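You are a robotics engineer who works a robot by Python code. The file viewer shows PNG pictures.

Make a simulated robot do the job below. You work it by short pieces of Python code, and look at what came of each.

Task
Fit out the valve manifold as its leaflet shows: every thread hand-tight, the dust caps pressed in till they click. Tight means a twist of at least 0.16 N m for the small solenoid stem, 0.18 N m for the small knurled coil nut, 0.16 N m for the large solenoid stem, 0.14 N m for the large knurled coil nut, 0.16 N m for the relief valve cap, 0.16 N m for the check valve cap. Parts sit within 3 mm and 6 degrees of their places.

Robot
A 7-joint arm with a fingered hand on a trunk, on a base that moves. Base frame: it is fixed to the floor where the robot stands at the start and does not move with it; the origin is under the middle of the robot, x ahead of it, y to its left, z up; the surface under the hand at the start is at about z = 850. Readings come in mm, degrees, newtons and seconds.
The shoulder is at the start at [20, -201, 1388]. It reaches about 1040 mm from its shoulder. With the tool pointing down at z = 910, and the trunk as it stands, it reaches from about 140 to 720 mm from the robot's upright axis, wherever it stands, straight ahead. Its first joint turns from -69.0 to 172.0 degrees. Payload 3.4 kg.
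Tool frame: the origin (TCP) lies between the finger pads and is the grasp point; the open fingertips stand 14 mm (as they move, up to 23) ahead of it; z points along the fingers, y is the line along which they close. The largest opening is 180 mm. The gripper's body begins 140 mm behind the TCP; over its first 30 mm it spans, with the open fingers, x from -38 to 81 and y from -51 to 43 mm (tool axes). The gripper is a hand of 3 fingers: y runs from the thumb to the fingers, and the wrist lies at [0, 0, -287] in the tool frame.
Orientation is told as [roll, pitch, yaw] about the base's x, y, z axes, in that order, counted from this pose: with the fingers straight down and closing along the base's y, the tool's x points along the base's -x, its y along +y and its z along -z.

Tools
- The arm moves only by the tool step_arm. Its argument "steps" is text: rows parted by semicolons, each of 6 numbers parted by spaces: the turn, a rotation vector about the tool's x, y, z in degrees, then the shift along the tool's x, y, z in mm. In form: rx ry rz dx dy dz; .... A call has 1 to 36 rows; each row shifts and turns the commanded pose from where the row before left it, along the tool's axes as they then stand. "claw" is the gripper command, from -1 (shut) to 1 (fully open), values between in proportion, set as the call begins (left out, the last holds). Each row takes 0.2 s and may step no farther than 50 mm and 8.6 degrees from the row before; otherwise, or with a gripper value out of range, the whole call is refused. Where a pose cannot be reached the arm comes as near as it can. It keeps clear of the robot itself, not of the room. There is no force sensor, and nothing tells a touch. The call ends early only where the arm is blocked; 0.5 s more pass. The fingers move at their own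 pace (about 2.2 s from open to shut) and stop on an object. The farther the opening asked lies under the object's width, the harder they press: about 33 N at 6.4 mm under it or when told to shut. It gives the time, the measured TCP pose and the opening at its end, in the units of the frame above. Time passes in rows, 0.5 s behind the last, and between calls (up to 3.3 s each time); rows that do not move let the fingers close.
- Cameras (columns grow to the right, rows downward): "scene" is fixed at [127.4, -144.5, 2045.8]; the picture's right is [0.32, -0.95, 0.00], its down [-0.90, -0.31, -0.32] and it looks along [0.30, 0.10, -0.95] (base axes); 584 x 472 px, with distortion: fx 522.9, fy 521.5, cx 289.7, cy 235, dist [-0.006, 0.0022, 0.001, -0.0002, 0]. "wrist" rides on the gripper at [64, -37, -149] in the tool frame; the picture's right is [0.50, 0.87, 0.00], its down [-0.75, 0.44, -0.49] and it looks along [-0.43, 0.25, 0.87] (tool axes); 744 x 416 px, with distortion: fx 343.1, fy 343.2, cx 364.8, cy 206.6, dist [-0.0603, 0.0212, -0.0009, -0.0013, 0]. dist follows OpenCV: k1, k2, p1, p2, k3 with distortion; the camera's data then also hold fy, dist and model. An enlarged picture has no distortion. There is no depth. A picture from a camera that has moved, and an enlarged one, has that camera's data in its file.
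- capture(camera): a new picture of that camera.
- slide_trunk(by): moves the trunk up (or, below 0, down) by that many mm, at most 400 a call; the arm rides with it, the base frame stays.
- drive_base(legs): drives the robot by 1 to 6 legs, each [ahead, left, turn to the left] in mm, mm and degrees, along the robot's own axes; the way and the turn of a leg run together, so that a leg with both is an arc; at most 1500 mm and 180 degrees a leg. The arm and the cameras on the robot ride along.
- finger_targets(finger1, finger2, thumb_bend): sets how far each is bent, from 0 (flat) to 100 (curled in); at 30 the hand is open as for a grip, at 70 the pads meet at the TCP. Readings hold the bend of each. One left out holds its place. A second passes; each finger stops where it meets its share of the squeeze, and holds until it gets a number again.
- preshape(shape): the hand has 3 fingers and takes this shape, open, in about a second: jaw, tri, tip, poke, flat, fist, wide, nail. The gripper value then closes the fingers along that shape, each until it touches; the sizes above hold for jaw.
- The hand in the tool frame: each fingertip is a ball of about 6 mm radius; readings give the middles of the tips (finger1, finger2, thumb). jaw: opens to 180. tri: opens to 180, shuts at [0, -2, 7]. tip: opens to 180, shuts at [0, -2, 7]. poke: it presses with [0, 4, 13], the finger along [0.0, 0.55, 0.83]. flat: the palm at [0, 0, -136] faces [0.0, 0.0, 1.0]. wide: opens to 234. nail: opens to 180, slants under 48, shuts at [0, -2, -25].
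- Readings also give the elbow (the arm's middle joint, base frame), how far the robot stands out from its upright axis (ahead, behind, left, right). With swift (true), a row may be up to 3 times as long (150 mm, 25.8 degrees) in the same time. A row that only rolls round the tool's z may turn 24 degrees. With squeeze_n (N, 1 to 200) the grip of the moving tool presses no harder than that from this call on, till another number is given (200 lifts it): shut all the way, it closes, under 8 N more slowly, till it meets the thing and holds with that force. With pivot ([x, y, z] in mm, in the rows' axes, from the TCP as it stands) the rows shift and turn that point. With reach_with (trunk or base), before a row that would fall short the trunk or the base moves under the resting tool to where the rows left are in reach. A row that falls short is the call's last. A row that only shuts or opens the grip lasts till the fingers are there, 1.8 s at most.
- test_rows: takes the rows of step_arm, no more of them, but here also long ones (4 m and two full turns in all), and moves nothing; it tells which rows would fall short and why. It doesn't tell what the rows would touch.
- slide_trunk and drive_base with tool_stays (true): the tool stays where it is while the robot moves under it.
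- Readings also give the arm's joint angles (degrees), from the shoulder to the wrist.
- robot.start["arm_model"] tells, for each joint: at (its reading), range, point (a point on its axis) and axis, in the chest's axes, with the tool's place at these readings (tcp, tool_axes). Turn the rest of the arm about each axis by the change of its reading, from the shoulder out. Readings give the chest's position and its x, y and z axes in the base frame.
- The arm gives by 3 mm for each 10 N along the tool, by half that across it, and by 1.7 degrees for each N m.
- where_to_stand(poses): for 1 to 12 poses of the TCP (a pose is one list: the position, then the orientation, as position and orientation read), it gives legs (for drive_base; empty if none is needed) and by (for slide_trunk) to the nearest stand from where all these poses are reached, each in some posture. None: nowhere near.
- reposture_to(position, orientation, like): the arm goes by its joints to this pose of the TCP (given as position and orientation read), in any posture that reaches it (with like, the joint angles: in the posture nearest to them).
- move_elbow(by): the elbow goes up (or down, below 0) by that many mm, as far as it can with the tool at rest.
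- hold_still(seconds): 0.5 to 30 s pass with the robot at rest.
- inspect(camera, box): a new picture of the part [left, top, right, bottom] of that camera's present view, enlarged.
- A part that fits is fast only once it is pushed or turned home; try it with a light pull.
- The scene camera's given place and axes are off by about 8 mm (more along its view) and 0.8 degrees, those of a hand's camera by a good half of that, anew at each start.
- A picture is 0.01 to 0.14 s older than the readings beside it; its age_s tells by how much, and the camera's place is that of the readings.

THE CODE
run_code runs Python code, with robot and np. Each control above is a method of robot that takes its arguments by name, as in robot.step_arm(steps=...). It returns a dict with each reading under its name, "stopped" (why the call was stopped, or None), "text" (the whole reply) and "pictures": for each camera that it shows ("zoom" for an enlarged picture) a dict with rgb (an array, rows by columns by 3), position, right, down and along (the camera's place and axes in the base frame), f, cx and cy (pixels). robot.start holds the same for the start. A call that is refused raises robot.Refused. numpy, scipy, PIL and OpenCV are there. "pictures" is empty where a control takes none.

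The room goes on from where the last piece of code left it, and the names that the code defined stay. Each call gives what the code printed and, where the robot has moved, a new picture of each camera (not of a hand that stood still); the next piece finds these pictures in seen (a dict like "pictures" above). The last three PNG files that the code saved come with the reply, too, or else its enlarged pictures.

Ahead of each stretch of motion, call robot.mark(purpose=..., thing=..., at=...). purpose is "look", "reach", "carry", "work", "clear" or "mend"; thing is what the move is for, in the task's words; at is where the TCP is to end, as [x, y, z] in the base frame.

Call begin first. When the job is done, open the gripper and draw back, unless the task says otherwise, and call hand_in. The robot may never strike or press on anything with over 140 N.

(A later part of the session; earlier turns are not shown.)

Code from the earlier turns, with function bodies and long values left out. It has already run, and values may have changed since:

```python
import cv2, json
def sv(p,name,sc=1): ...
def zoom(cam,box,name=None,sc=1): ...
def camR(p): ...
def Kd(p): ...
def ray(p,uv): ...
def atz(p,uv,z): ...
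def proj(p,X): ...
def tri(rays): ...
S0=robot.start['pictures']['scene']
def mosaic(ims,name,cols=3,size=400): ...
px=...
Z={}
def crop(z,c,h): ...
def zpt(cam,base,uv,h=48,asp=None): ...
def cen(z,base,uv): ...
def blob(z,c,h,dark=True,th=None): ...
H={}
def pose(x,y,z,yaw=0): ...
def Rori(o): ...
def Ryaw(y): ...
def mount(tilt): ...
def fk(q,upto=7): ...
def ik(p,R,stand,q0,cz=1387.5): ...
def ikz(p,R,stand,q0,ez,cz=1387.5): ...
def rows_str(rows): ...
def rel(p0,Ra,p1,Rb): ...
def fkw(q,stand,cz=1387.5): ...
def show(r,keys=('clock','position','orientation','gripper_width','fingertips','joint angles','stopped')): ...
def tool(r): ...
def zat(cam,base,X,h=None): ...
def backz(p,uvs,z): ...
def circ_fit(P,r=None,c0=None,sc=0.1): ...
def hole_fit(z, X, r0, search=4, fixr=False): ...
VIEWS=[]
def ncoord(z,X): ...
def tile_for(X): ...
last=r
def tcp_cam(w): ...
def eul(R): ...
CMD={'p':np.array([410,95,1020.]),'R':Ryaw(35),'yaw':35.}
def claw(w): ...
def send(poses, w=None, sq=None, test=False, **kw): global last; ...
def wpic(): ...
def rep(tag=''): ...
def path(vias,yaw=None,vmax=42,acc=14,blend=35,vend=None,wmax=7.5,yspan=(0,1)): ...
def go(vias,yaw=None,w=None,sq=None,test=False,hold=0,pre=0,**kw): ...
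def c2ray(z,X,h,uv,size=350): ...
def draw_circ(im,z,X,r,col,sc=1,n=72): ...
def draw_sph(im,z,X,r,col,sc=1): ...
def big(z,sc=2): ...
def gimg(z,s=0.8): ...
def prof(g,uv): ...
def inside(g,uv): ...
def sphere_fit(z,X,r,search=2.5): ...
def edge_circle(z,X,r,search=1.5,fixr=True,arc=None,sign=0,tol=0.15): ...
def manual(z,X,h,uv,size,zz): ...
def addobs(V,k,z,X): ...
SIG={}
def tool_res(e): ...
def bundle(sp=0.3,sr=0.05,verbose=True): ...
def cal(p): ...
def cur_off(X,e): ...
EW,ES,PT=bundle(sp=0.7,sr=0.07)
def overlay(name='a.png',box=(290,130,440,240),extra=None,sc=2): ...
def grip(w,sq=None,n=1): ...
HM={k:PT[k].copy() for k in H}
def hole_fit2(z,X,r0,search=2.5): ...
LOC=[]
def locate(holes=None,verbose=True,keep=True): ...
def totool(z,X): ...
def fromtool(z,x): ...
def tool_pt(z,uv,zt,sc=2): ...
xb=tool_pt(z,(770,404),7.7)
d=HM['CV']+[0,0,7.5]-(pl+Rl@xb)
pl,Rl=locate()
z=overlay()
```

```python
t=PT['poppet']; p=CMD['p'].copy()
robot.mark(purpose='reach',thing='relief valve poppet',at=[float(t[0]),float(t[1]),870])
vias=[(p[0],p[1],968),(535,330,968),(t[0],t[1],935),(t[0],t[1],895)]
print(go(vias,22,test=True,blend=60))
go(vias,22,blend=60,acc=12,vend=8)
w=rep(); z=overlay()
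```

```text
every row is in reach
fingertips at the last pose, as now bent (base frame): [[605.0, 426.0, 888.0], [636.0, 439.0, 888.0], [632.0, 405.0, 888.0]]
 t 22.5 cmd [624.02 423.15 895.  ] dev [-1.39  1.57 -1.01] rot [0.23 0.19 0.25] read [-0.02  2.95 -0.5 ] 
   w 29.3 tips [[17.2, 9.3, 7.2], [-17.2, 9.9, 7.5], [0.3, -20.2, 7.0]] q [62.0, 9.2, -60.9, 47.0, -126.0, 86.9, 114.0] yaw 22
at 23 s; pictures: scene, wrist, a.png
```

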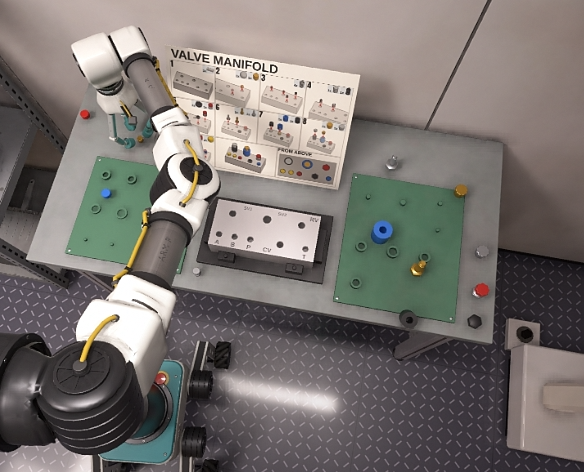

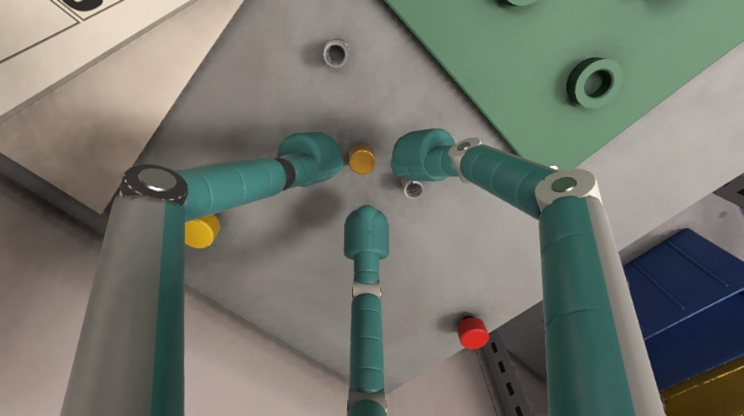

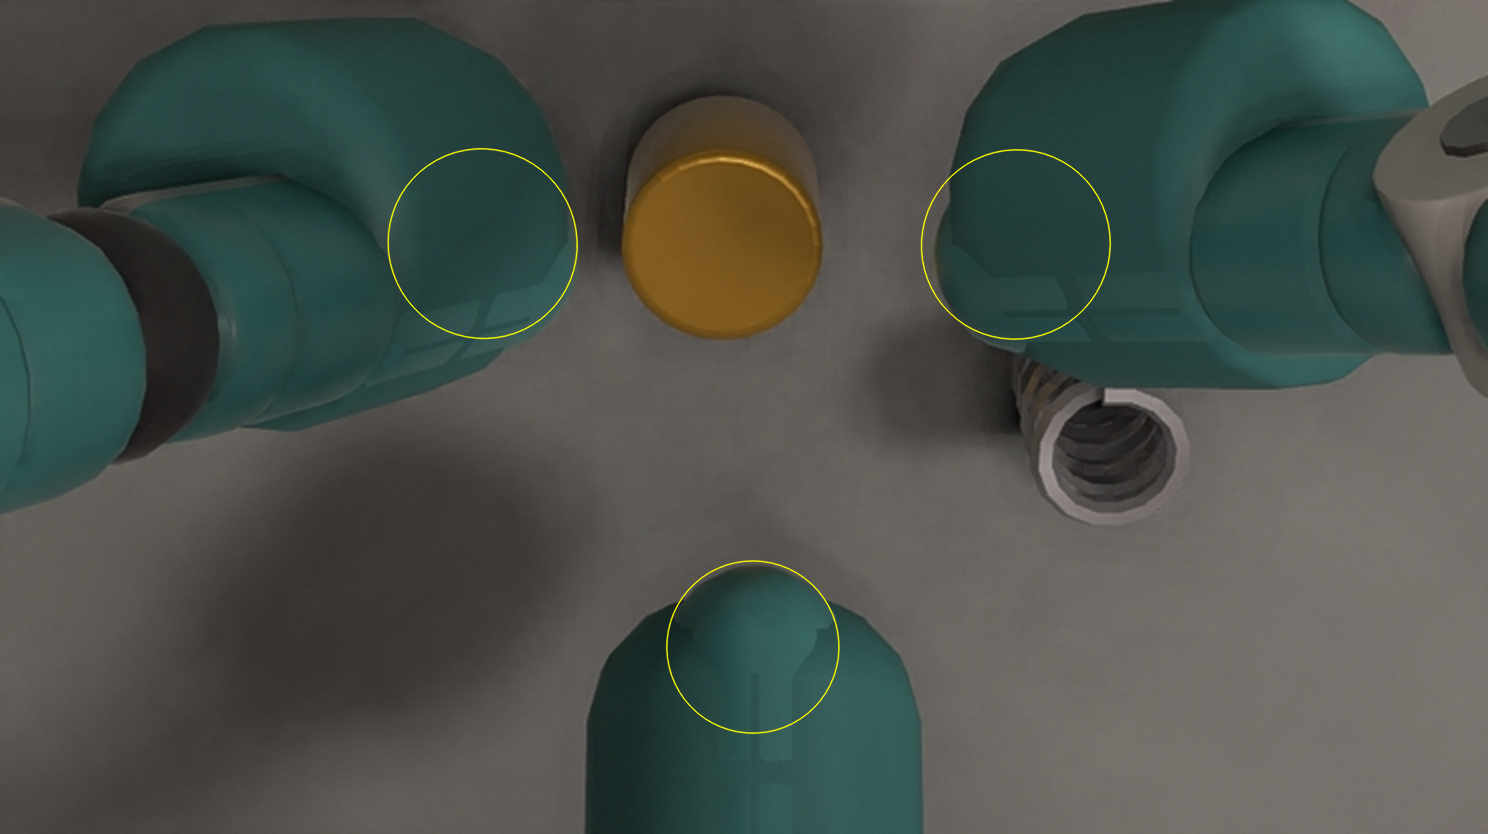

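```python
def newview(w):
    V={'cam':'wrist','pos':w['position'],'R':camR(w),'obs':{}}; VIEWS.append(V); return V
def at2(z,uv,zz,sc=2): return atz(z,(np.array(uv,float)+0.5)/sc-0.5,zz)
V=newview(w); zc=cal(z)
f=edge_circle(zc,at2(zc,(722,246),867.5),7,0.6,fixr=False,arc=(-50,150)); print(f)
addobs(V,'poppet',zc,f[0]+[0,0,0.4]); addobs(V,'spr1',zc,at2(zc,(1113,456),866.5))
VIEWS+=LOC; LOC.clear()
wc=cal(w); ims=[];ZZ={}
for k,X in {'spr2':PT['spr2'],'redcap':PT['redcap'],'ycap2':atz(cal(S0),(165,106),866)}.items():
    zz=cal(zat('wrist',wc,X)); ZZ[k]=(zz,X); ims.append(crop(zz,proj(zz,X),150))
mosaic(ims,'a.png',3,400)
```

```text
(array([622.87, 421.63, 867.5 ]), np.float64(7.191288201658664), 0.98, 50)
at 23 s; pictures: a.png
```

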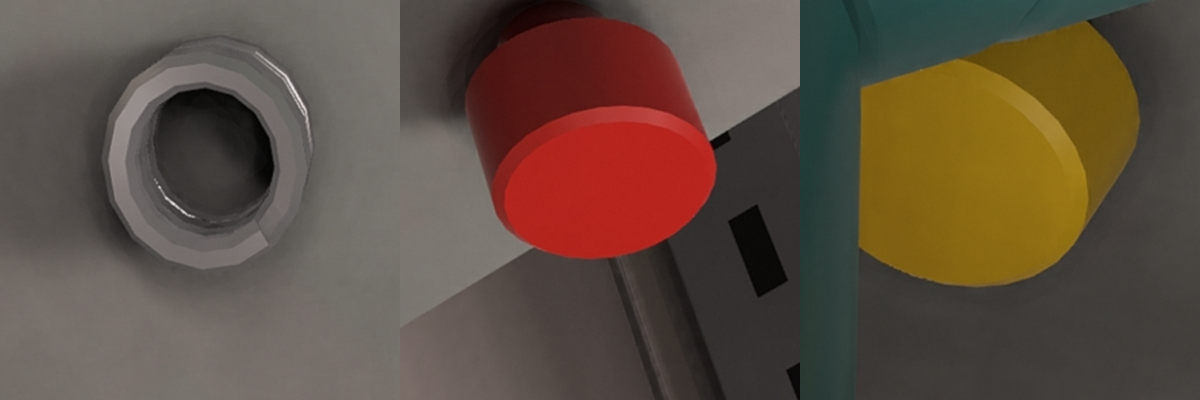

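```python
for k,uv in {'spr2':(200,163),'redcap':(609-400,190),'ycap2':(955-800,172)}.items():
    zz,X=ZZ[k]; addobs(V,k,zz,manual(zz,X,150,uv,400,X[2]))
addobs(VIEWS[0],'ycap2',Z['ycap2'],manual(Z['ycap2'],atz(S0,px['ycap2'],860),55,(540-350,171),350,870)); SIG['ycap2']=2.5
EW,ES,PT=bundle(sp=0.6,sr=0.06)
def obs_at(V,k,zz):
    c={'position':V['pos'],'right':V['R'][0],'down':V['R'][1],'along':V['R'][2]}; cc=cal(c)
    d=camR(cc).T@np.r_[V['obs'][k],1]; return cc['position']+d*(zz-cc['position'][2])/d[2]
X=obs_at(V,'poppet',PT['poppet'][2]); print(X, X-tcp_cam(w)[0])
```

```text
cost 19.73750522424234 124 wrist [-1.08  0.43  2.14  0.12  0.11 -0.03] [0.27 0.41 0.42 0.08 0.07 0.08] 
 scene [-3.04  0.53  4.85  0.08  0.21 -0.01] [2.87 2.62 1.99 0.13 0.14 0.07]
[[-0.    0.   -0.   -0.   -0.   -0.  ]
 [-0.24 -0.54 -0.9  -0.03  0.04  0.1 ]
 [ 0.51 -0.52  0.21 -0.02 -0.05 -0.01]
 [-0.28 -0.65 -0.17 -0.04  0.01 -0.04]
 [ 0.01  0.32  0.37  0.07 -0.01  0.01]
 [-0.17  0.6   0.15  0.01  0.    0.  ]
 [ 0.39  0.4  -0.1   0.   -0.01 -0.03]
 [-0.15 -0.43  0.36 -0.01  0.    0.08]
 [ 0.75  0.37  0.19  0.05 -0.   -0.04]
 [-0.54  0.22 -0.45 -0.01  0.   -0.  ]]
A [434.36 127.48 922.71] [0.35 0.52 0.62]
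B [439.62  91.87 922.71] [0.35 0.49 0.62]
CV [454.79 -11.   922.71] [0.39 0.45 0.62]
P [444.86  56.26 922.71] [0.36 0.47 0.61]
RV [514.07 -42.69 922.71] [0.44 0.46 0.62]
SV1 [490.69 115.57 922.71] [0.38 0.51 0.62]
SV2 [502.37  36.45 922.71] [0.4  0.46 0.62]
T [463.27 -68.38 922.71] [0.41 0.46 0.62]
ball [339.55 302.51 865.6 ] [0.41 0.72 0.85]
bluecap [457.05 435.13 877.93] [0.53 0.85 0.74]
bspool [531.28 315.3  880.71] [0.5  0.8  0.95]
poppet [623.   421.66 868.93] [0.62 0.79 0.79]
redcap [643.17 585.61 869.98] [0.8  1.27 1.02]
spr1 [610.49 453.41 867.29] [0.65 0.95 1.07]
spr2 [599.92 371.49 867.79] [0.57 0.72 0.75]
spr3 [497.02 243.67 875.68] [0.46 0.61 0.71]
spr4 [354.64 254.5  875.58] [0.41 0.64 0.79]
sspool [347.5  156.81 872.71] [0.39 0.67 1.16]
ycap1 [465.81 289.66 878.11] [0.44 0.75 0.82]
ycap2 [730.8  396.28 868.94] [1.25 0.85 1.47]
[622.61 421.28 868.93] [ -0.02  -3.44 -25.06]
at 23 s; pictures: none, as the robot has not moved
```

```python
go([CMD['p']+[-0.7,-2.5,-22.3]],vmax=9,acc=5,vend=3)
w=rep()
def top_meas(k,r,zoff=0.4,arc=None,search=2.5,X0=None,box=(290,130,440,240),ztop=None):
    z=zoom('wrist',box); zc=cal(z); p,R=tcp_cam(z); zt=PT[k][2] if ztop is None else ztop
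    X=np.r_[(p if X0 is None else X0)[:2],zt-zoff]; a=CMD['yaw']+30
    f=edge_circle(zc,X,r,search,fixr=False,arc=arc or (a-100,a+100))
    im=big(z); draw_circ(im,zc,f[0],f[1],(0,255,0),2)
    for t in last['fingertips']: draw_sph(im,zc,p+R@np.array(t),6,(255,255,0),2)
    draw_circ(im,zc,np.r_[p[:2],zt-zoff],r,(255,0,0),2); sv(im,'a.png')
    print(k,'fit',f,'offset',f[0]+[0,0,zoff]-p); return z,f[0]+[0,0,zoff]-p
z,d=top_meas('poppet',7.1)
```

```text
t 24.1 cmd [623.32 420.65 872.7 ] dev [-1.18  0.29 -0.07] rot [0.22 0.11 0.34] read [ 1.38  0.35 -0.8 ] 
   w 29.3 tips [[17.2, 9.3, 7.2], [-17.2, 9.9, 7.5], [0.3, -20.2, 7.0]] q [60.8, 9.0, -61.2, 45.2, -126.4, 84.6, 112.9] yaw 22
poppet fit (array([622.73, 422.06, 868.53]), np.float64(7.1927390919978365), 1.0, 50) offset [ 0.59  1.12 -3.7 ]
at 24 s; pictures: scene, wrist, a.png
```

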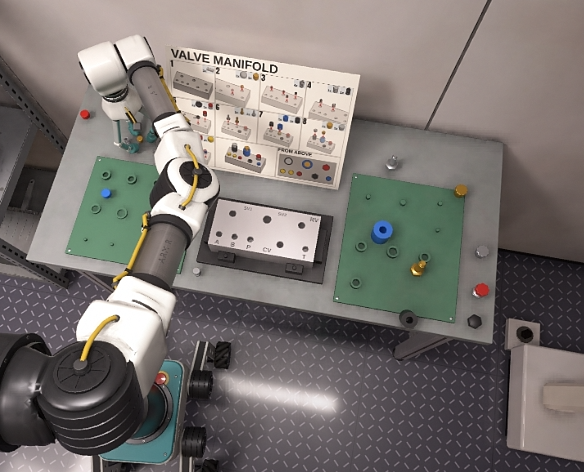

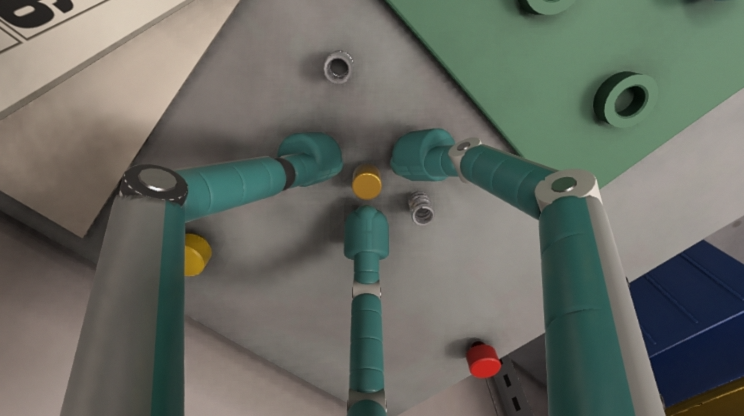

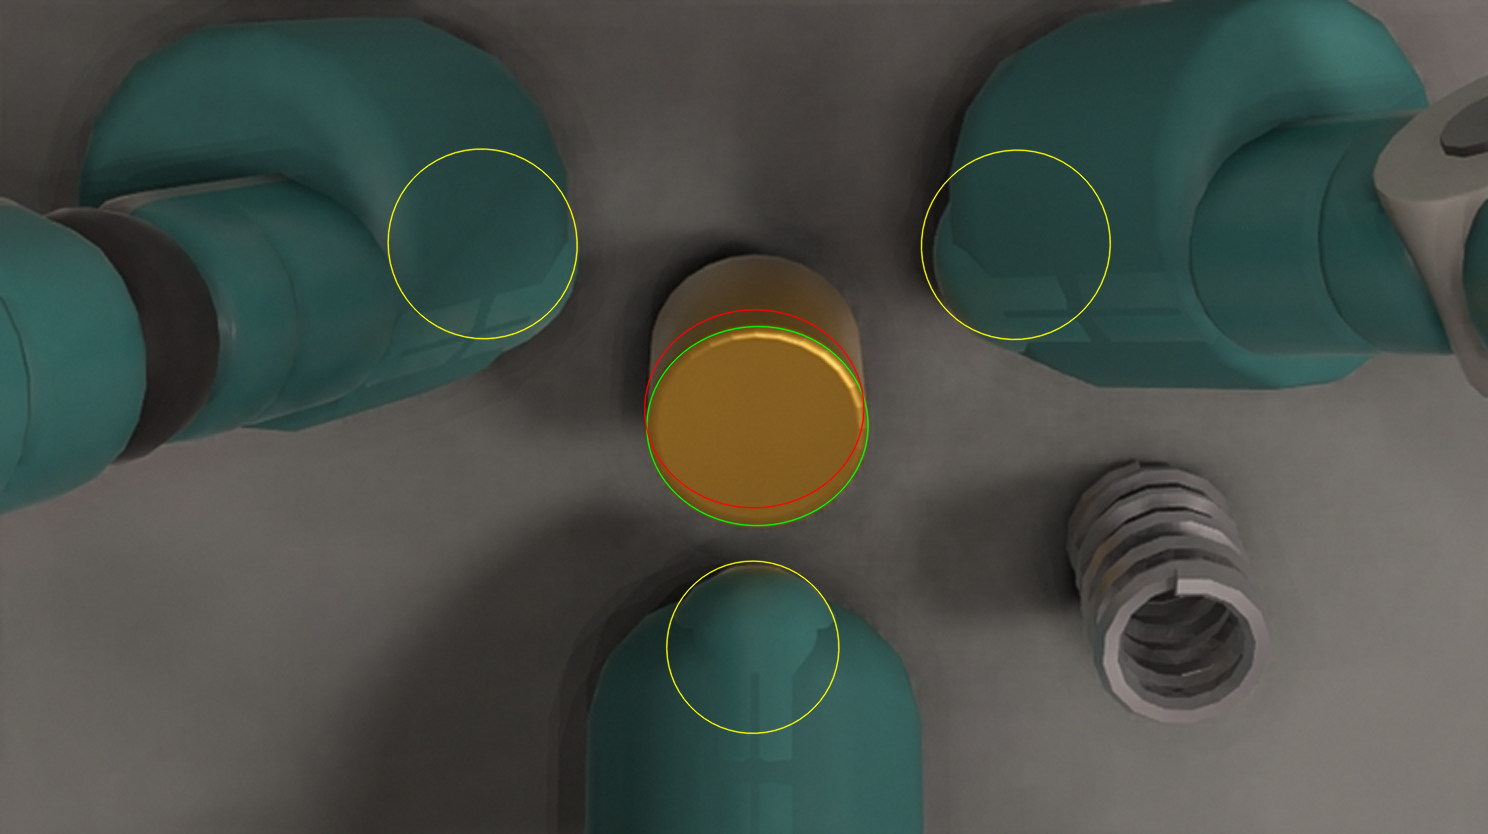

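```python
grip(0,6); w=rep(); z=overlay()
```

```text
t 25.3 cmd [623.32 420.65 872.7 ] dev [-1.07  0.28 -0.07] rot [0.21 0.11 0.33] read [ 1.48  0.25 -0.9 ] 
   w 13.2 tips [[9.6, 6.1, 7.4], [-8.8, 5.0, 7.5], [0.4, -12.2, 6.6]] q [60.8, 9.0, -61.2, 45.2, -126.4, 84.6, 112.9] yaw 22
at 25 s; pictures: scene, wrist, a.png
```

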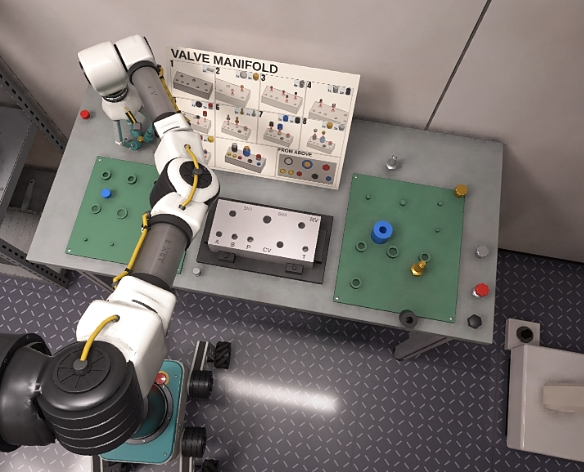

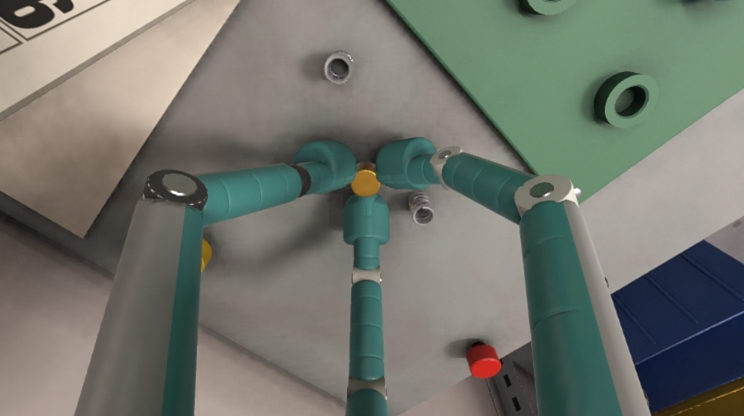

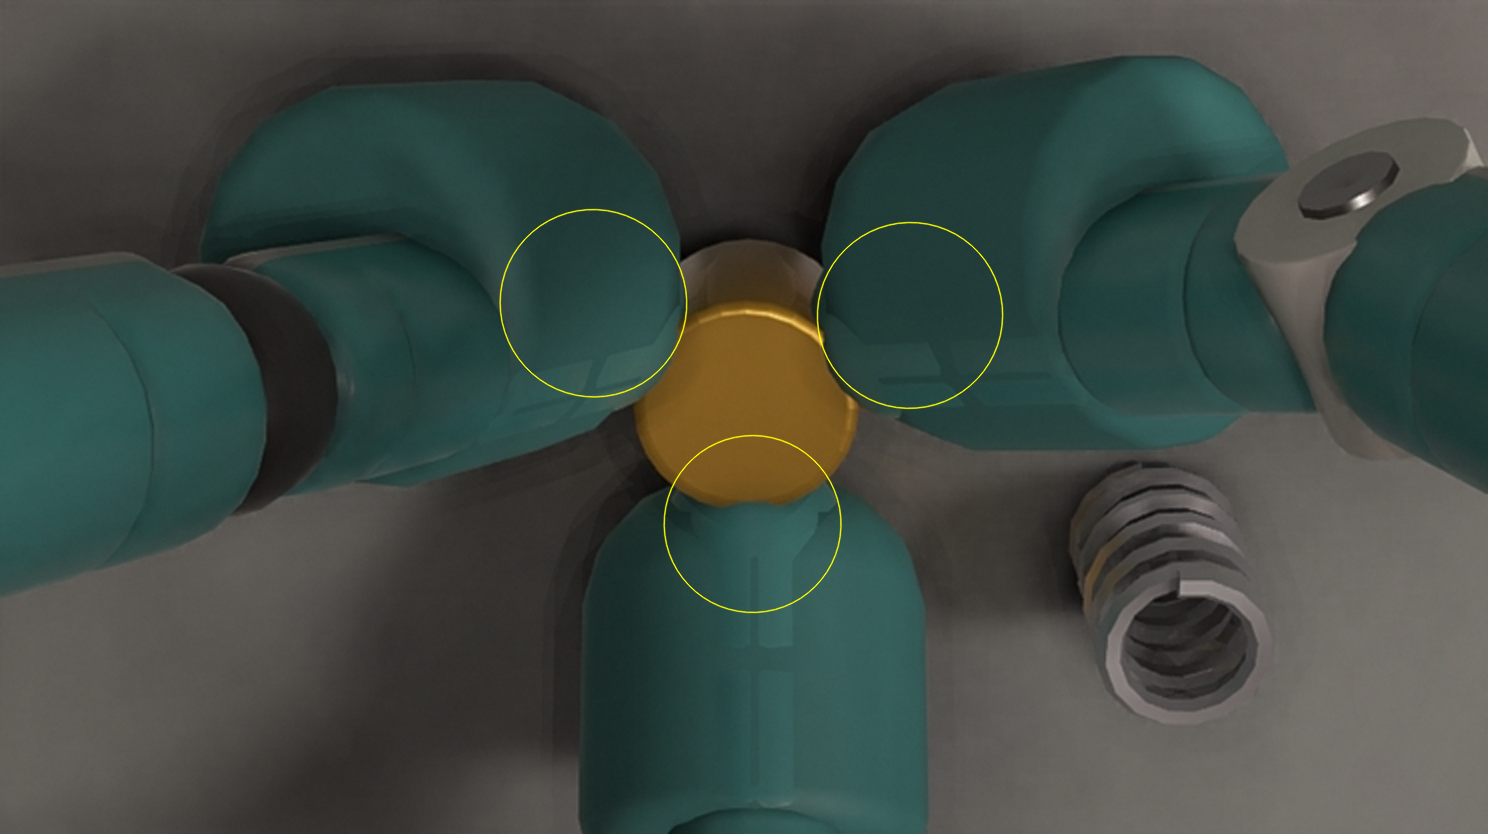

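```python
HM={k:PT[k].copy() for k in H}; ZT=float(np.mean([v[2] for v in HM.values()]))
for k in HM: HM[k][2]=ZT
t=HM['RV']; p=CMD['p'].copy()
robot.mark(purpose='carry',thing='relief valve poppet',at=[float(t[0]),float(t[1]),938])
go([(p[0],p[1],935),(535,330,975),(t[0],t[1]+5,978),(t[0],t[1],955)],22,blend=50,acc=10,vend=8)
w=rep(); pl,Rl=locate(); z=overlay()
```

```text
t 29.8 cmd [514.07 -42.69 955.  ] dev [ 0.9  -0.53 -1.65] rot [-0.28  0.22  0.23] read [ 0.23 -1.41  1.  ] 
   w 13.4 tips [[9.6, 6.1, 7.4], [-8.8, 5.0, 7.5], [0.4, -12.2, 6.6]] q [38.8, 77.5, -51.3, 97.4, -101.7, 79.9, 99.9] yaw 22
locate {'CV': 79, 'T': 90, 'SV2': 88} corr [-0.85  0.37  1.16  0.03 -0.    0.1 ] sd [0.07 0.09 0.24] cost 1.4 
   true-cmd [ 0.05 -0.16 -0.49] rot [-0.25  0.21  0.33]
at 30 s; pictures: scene, wrist, a.png
```

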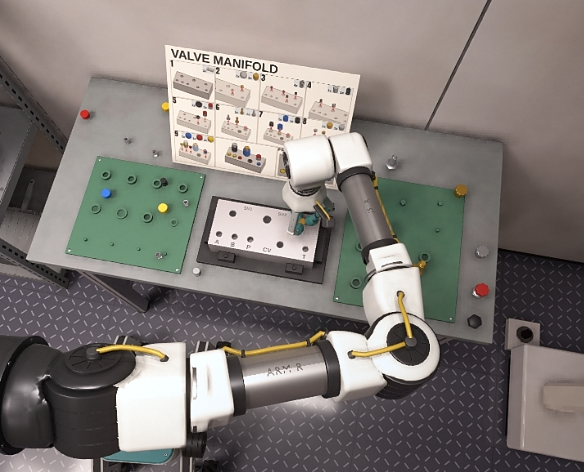

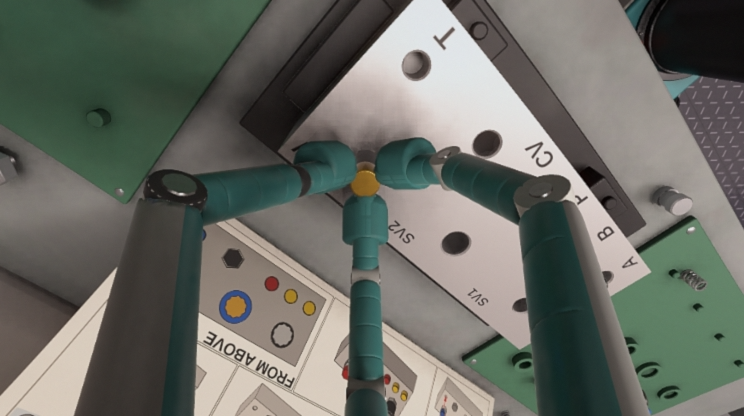

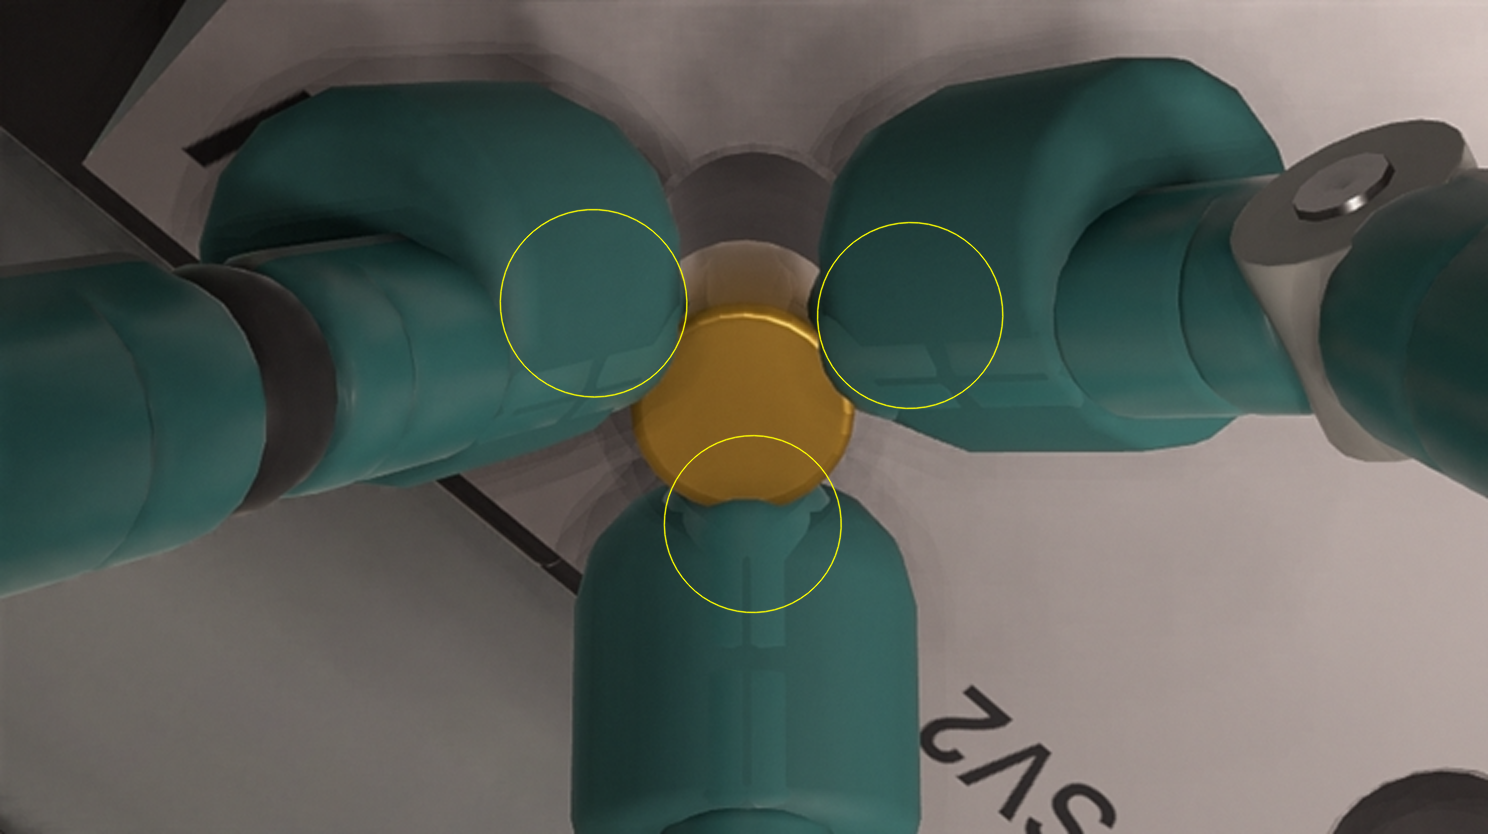

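```python
xp=np.array([-0.2,-0.1,15.7])
d=HM['RV']+[0,0,2.5]-(pl+Rl@xp); print(d)
go([CMD['p']+d],vmax=7,acc=4)
w=rep(); pl,Rl=locate(); print(pl+Rl@xp-HM['RV']); z=overlay()
```

```text
[ -0.22   0.25 -13.6 ]
 t 31.0 cmd [513.85 -42.44 941.4 ] dev [-1.11 -0.46 -1.05] rot [-0.1  0.2  0.3] read [-0.85 -0.66  1.  ] 
   w 13.4 tips [[9.6, 6.1, 7.4], [-8.8, 5.0, 7.5], [0.4, -12.2, 6.6]] q [37.8, 77.0, -51.8, 96.8, -102.4, 78.4, 99.8] yaw 22
locate {'CV': 56, 'A': 53, 'T': 90, 'SV2': 83} corr [ 0.23 -0.12  0.1  -0.02 -0.03  0.  ] sd [0.07 0.09 0.23] cost 0.9 
   true-cmd [-0.87 -0.58 -0.95] rot [-0.12  0.17  0.3 ]
[-0.91 -0.38  2.04]
at 31 s; pictures: scene, wrist, a.png
```

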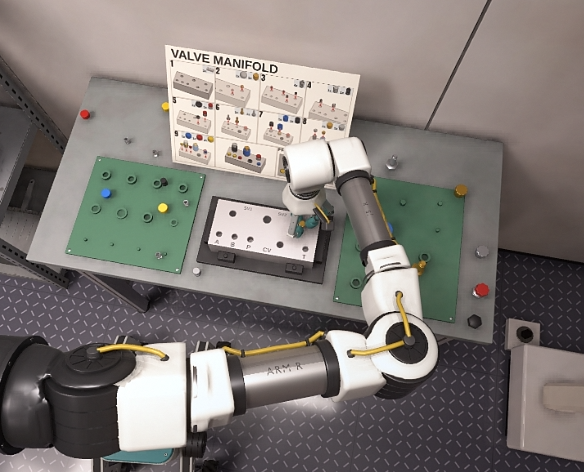

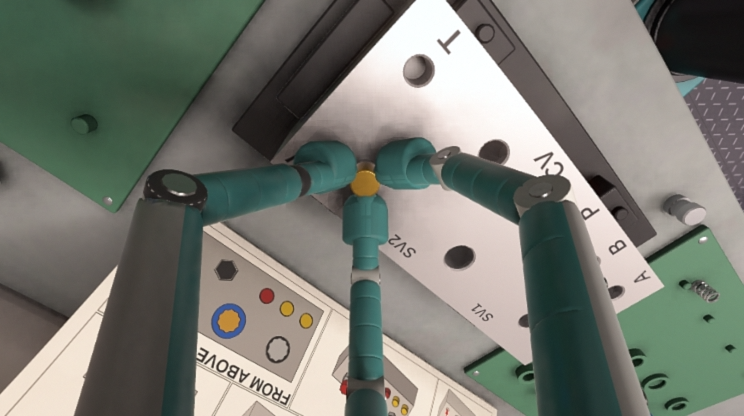

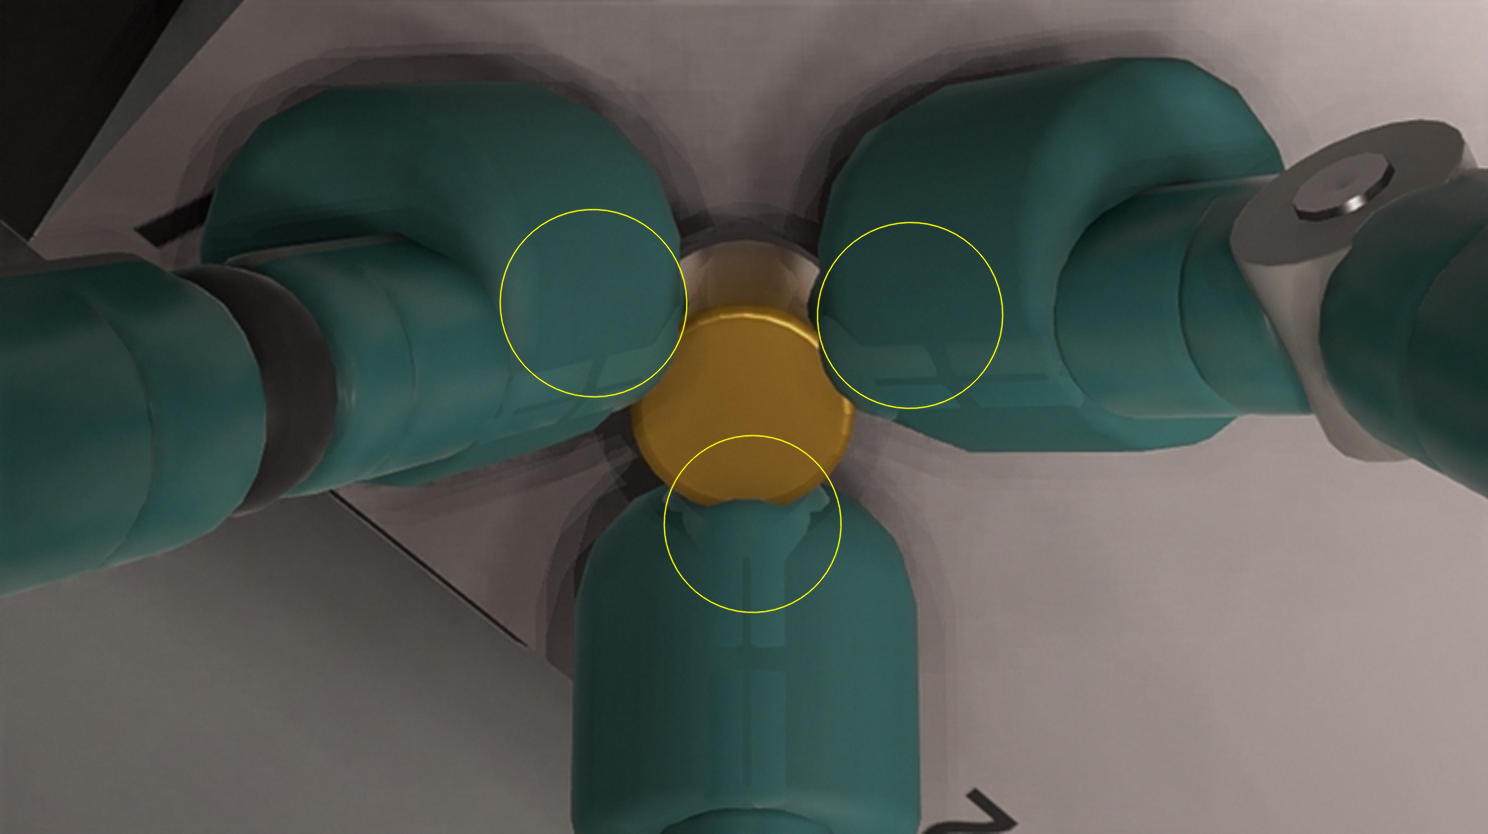

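```python
d=HM['RV']+[0,0,-1.8]-(pl+Rl@xp); print(d)
go([CMD['p']+d],vmax=3,acc=3)
w=rep(); pl,Rl=locate(); e=pl+Rl@xp-HM['RV']; print(e)
if np.hypot(e[0],e[1])<0.8:
    robot.mark(purpose='clear',thing='relief valve poppet',at=[float(a) for a in CMD['p']])
    grip(26); w=rep()
z=overlay()
```

```text
[ 0.91  0.38 -3.84]
 t 31.9 cmd [514.76 -42.06 937.56] dev [-0.97 -0.81 -0.42] rot [-0.13  0.29  0.33] read [-0.46 -0.54  1.24] 
   w 12.5 tips [[9.6, 6.1, 7.4], [-8.8, 5.0, 7.5], [0.4, -12.2, 6.6]] q [37.7, 76.6, -51.9, 96.4, -102.7, 78.2, 99.8] yaw 22
locate {'CV': 60, 'A': 81, 'T': 90, 'SV2': 83} corr [ 0.35  0.75  0.06 -0.02 -0.03 -0.  ] sd [0.06 0.09 0.22] cost 0.5 
   true-cmd [-0.62 -0.06 -0.36] rot [-0.15  0.26  0.33]
[ 0.22  0.51 -1.21]
 t 33.2 cmd [514.76 -42.06 937.56] dev [-0.91 -0.94 -0.21] rot [-0.14  0.27  0.32] read [-0.36 -0.64  1.44] 
   w 24.8 tips [[15.8, 9.6, 6.8], [-17.3, 8.8, 7.0], [0.4, -19.8, 8.1]] q [37.7, 76.6, -51.9, 96.4, -102.7, 78.2, 99.8] yaw 22
at 33 s; pictures: scene, wrist, a.png
```

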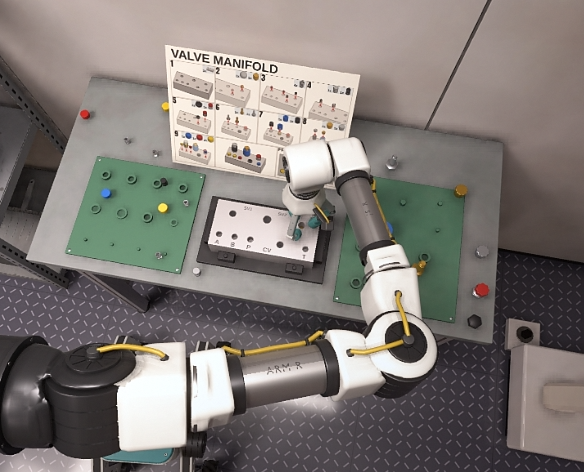

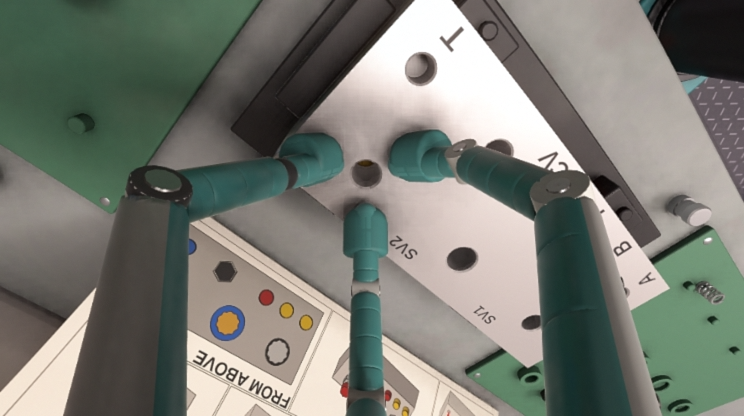

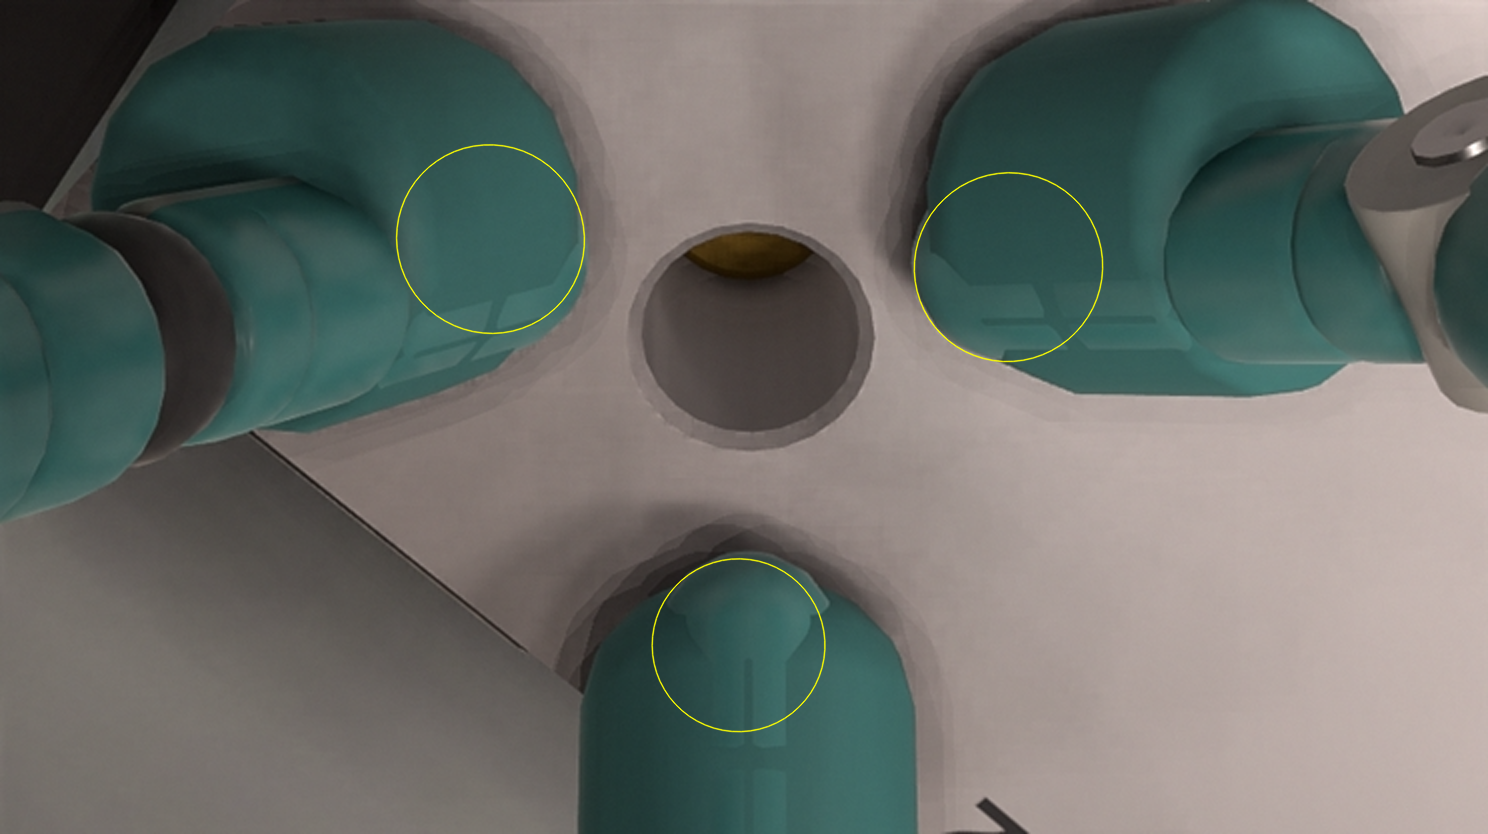

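```python
OPEN=set(HM)
t=PT['spr1']; p=CMD['p'].copy()
robot.mark(purpose='reach',thing='spring',at=[float(t[0]),float(t[1]),871])
go([(p[0],p[1],968),(535,330,968),(t[0],t[1],930),(t[0],t[1],891)],22,blend=60,acc=12,vend=7)
w=rep(); z,d=top_meas('spr1',6.2,X0=PT['spr1'],search=2.0)
```

```text
t 37.6 cmd [610.49 453.41 891.  ] dev [-1.51  0.46 -0.04] rot [-0.18  0.2   0.27] read [-0.79  0.69 -0.7 ] 
   w 24.7 tips [[15.8, 9.6, 6.8], [-17.3, 8.8, 7.0], [0.4, -19.8, 8.1]] q [62.4, 5.7, -62.0, 44.7, -126.5, 86.5, 115.8] yaw 22
spr1 fit (array([610.63, 451.08, 866.89]), np.float64(6.568789277665416), 0.5227272727272727, 44) offset [  1.65  -2.78 -23.67]
at 38 s; pictures: scene, wrist, a.png
```

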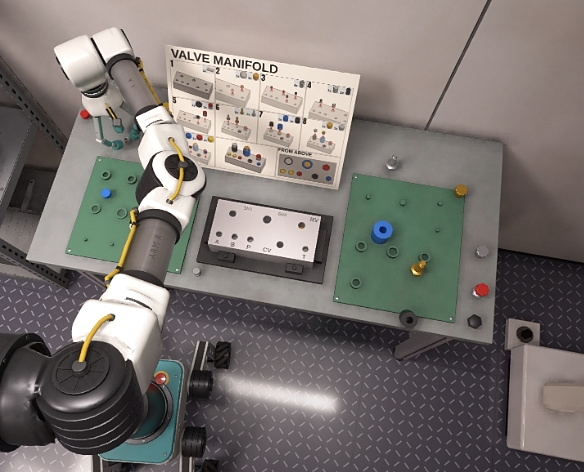

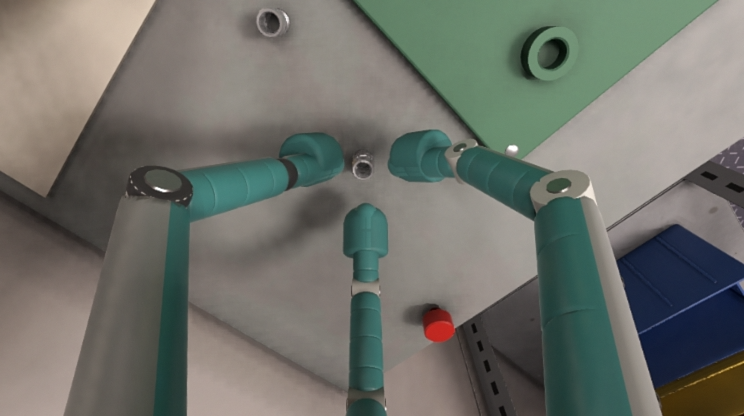

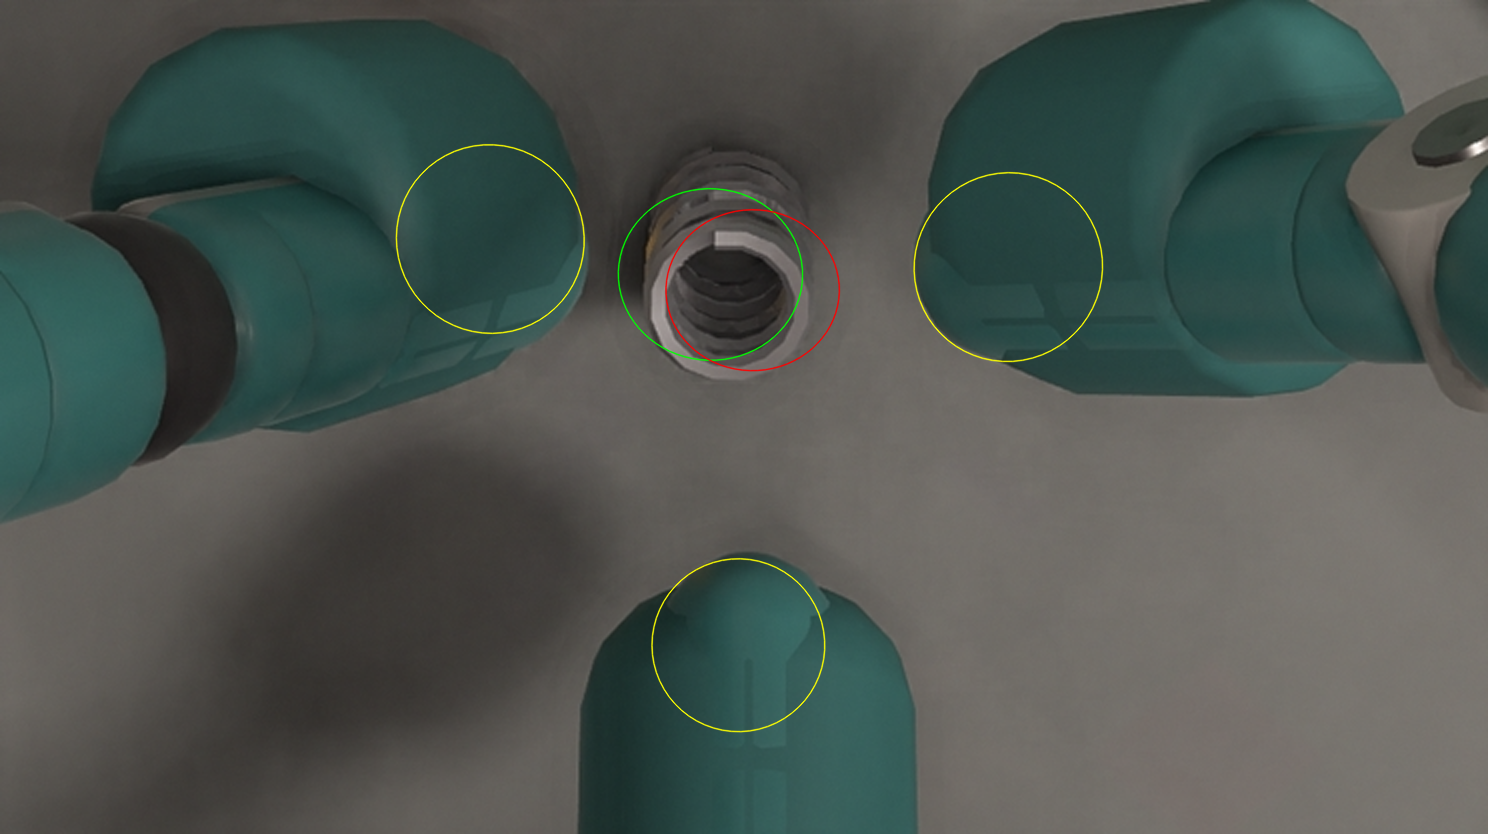

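```python
def fz(z): return (tcp_cam(z)[0][2]+last['position'][2]+CMD['p'][2])/3
def calf(z):
    q=cal(z); q['position']=q['position']+[0,0,fz(z)-tcp_cam(z)[0][2]]; p,R=tcp_cam(z); q['tcp']=np.r_[p[:2],fz(z)]; q['tR']=R; return q
def rect(zc,X,half,res=0.1):
    a=np.arange(-half,half+1e-6,res); gx,gy=np.meshgrid(a,a); uv=proj(zc,np.c_[X[0]+gx.ravel(),X[1]+gy.ravel(),np.full(gx.size,X[2])]).astype(np.float32)
    return cv2.remap(zc['rgb'],uv[:,0].reshape(gx.shape),uv[:,1].reshape(gx.shape),cv2.INTER_LINEAR,borderMode=cv2.BORDER_REPLICATE),np.hypot(gx,gy)
def track(z0,X0,z1,X1,r,rin=0,S=4):
    T,rr=rect(z0,X0,r); I,_=rect(z1,X1,r+S); m=((rr<=r)&(rr>=rin)).astype(np.uint8)
    res=cv2.matchTemplate(I.astype(np.float32),T.astype(np.float32),cv2.TM_CCOEFF_NORMED,mask=np.repeat(m[...,None],3,2).astype(np.float32)); res=np.nan_to_num(res)
    j,i=np.unravel_index(np.argmax(res),res.shape); return np.array([X1[0]+i*0.1-S,X1[1]+j*0.1-S,X1[2]]),float(res.max())
BOX=(290,130,440,240)
def pick(z,uv,ztop,r,below,sq=6,rin=0,tol=1.0,w=None,close=True):
    """uv: centre of the part's top in the 2x overlay; below: tip centres this far under the top"""
    z0=calf(z); X=at2(z0,uv,ztop); d=X+[0,0,7-below]-z0['tcp']; dev=z0['tcp']-CMD['p']; print('top',X,'move',d,'dev',dev)
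    go([CMD['p']+d+[0.25*dev[0],0.25*dev[1],0]],w=w,vmax=9,acc=5,vend=3)
    z1=calf(zoom('wrist',BOX)); X1,sc=track(z0,X,z1,X,r+0.8,rin); e=X1-z1['tcp']; print('offset',e,'score %.2f'%sc)
    if sc>0.6 and tol<np.hypot(*e[:2])<3:
        send([(CMD['p']+[e[0],e[1],0],CMD['R'])]); z1=calf(zoom('wrist',BOX)); X1,sc=track(z0,X,z1,X,r+0.8,rin); e=X1-z1['tcp']; print('offset',e,'score %.2f'%sc)
    im=big(z1); draw_circ(im,z1,X1,r,(0,255,0),2); draw_circ(im,z1,np.r_[z1['tcp'][:2],ztop],r,(255,0,0),2); sv(im,'b.png')
    if close and sc>0.6 and np.hypot(*e[:2])<1.5: grip(0,sq)
    rep(); return overlay(),-e[2]
z,zt=pick(z,(728,303),867.3,6,4.0,rin=3.5)
```

```text
top [610.76 453.33 867.3 ] move [  1.78  -0.54 -20.45] dev [-1.51  0.46 -0.25]
offset [ 0.23  0.14 -3.36] score 0.93
 t 40.4 cmd [611.89 452.98 870.55] dev [-1.01 -0.48 -0.09] rot [-0.14  0.26  0.31] read [ 0.41 -0.58  0.25] 
   w 7.1 tips [[8.7, 4.1, 6.7], [-10.2, 6.2, 6.9], [0.6, -7.1, 6.9]] q [61.6, 4.7, -62.2, 41.6, -127.0, 84.1, 114.4] yaw 22
at 40 s; pictures: scene, wrist, b.png, a.png
```

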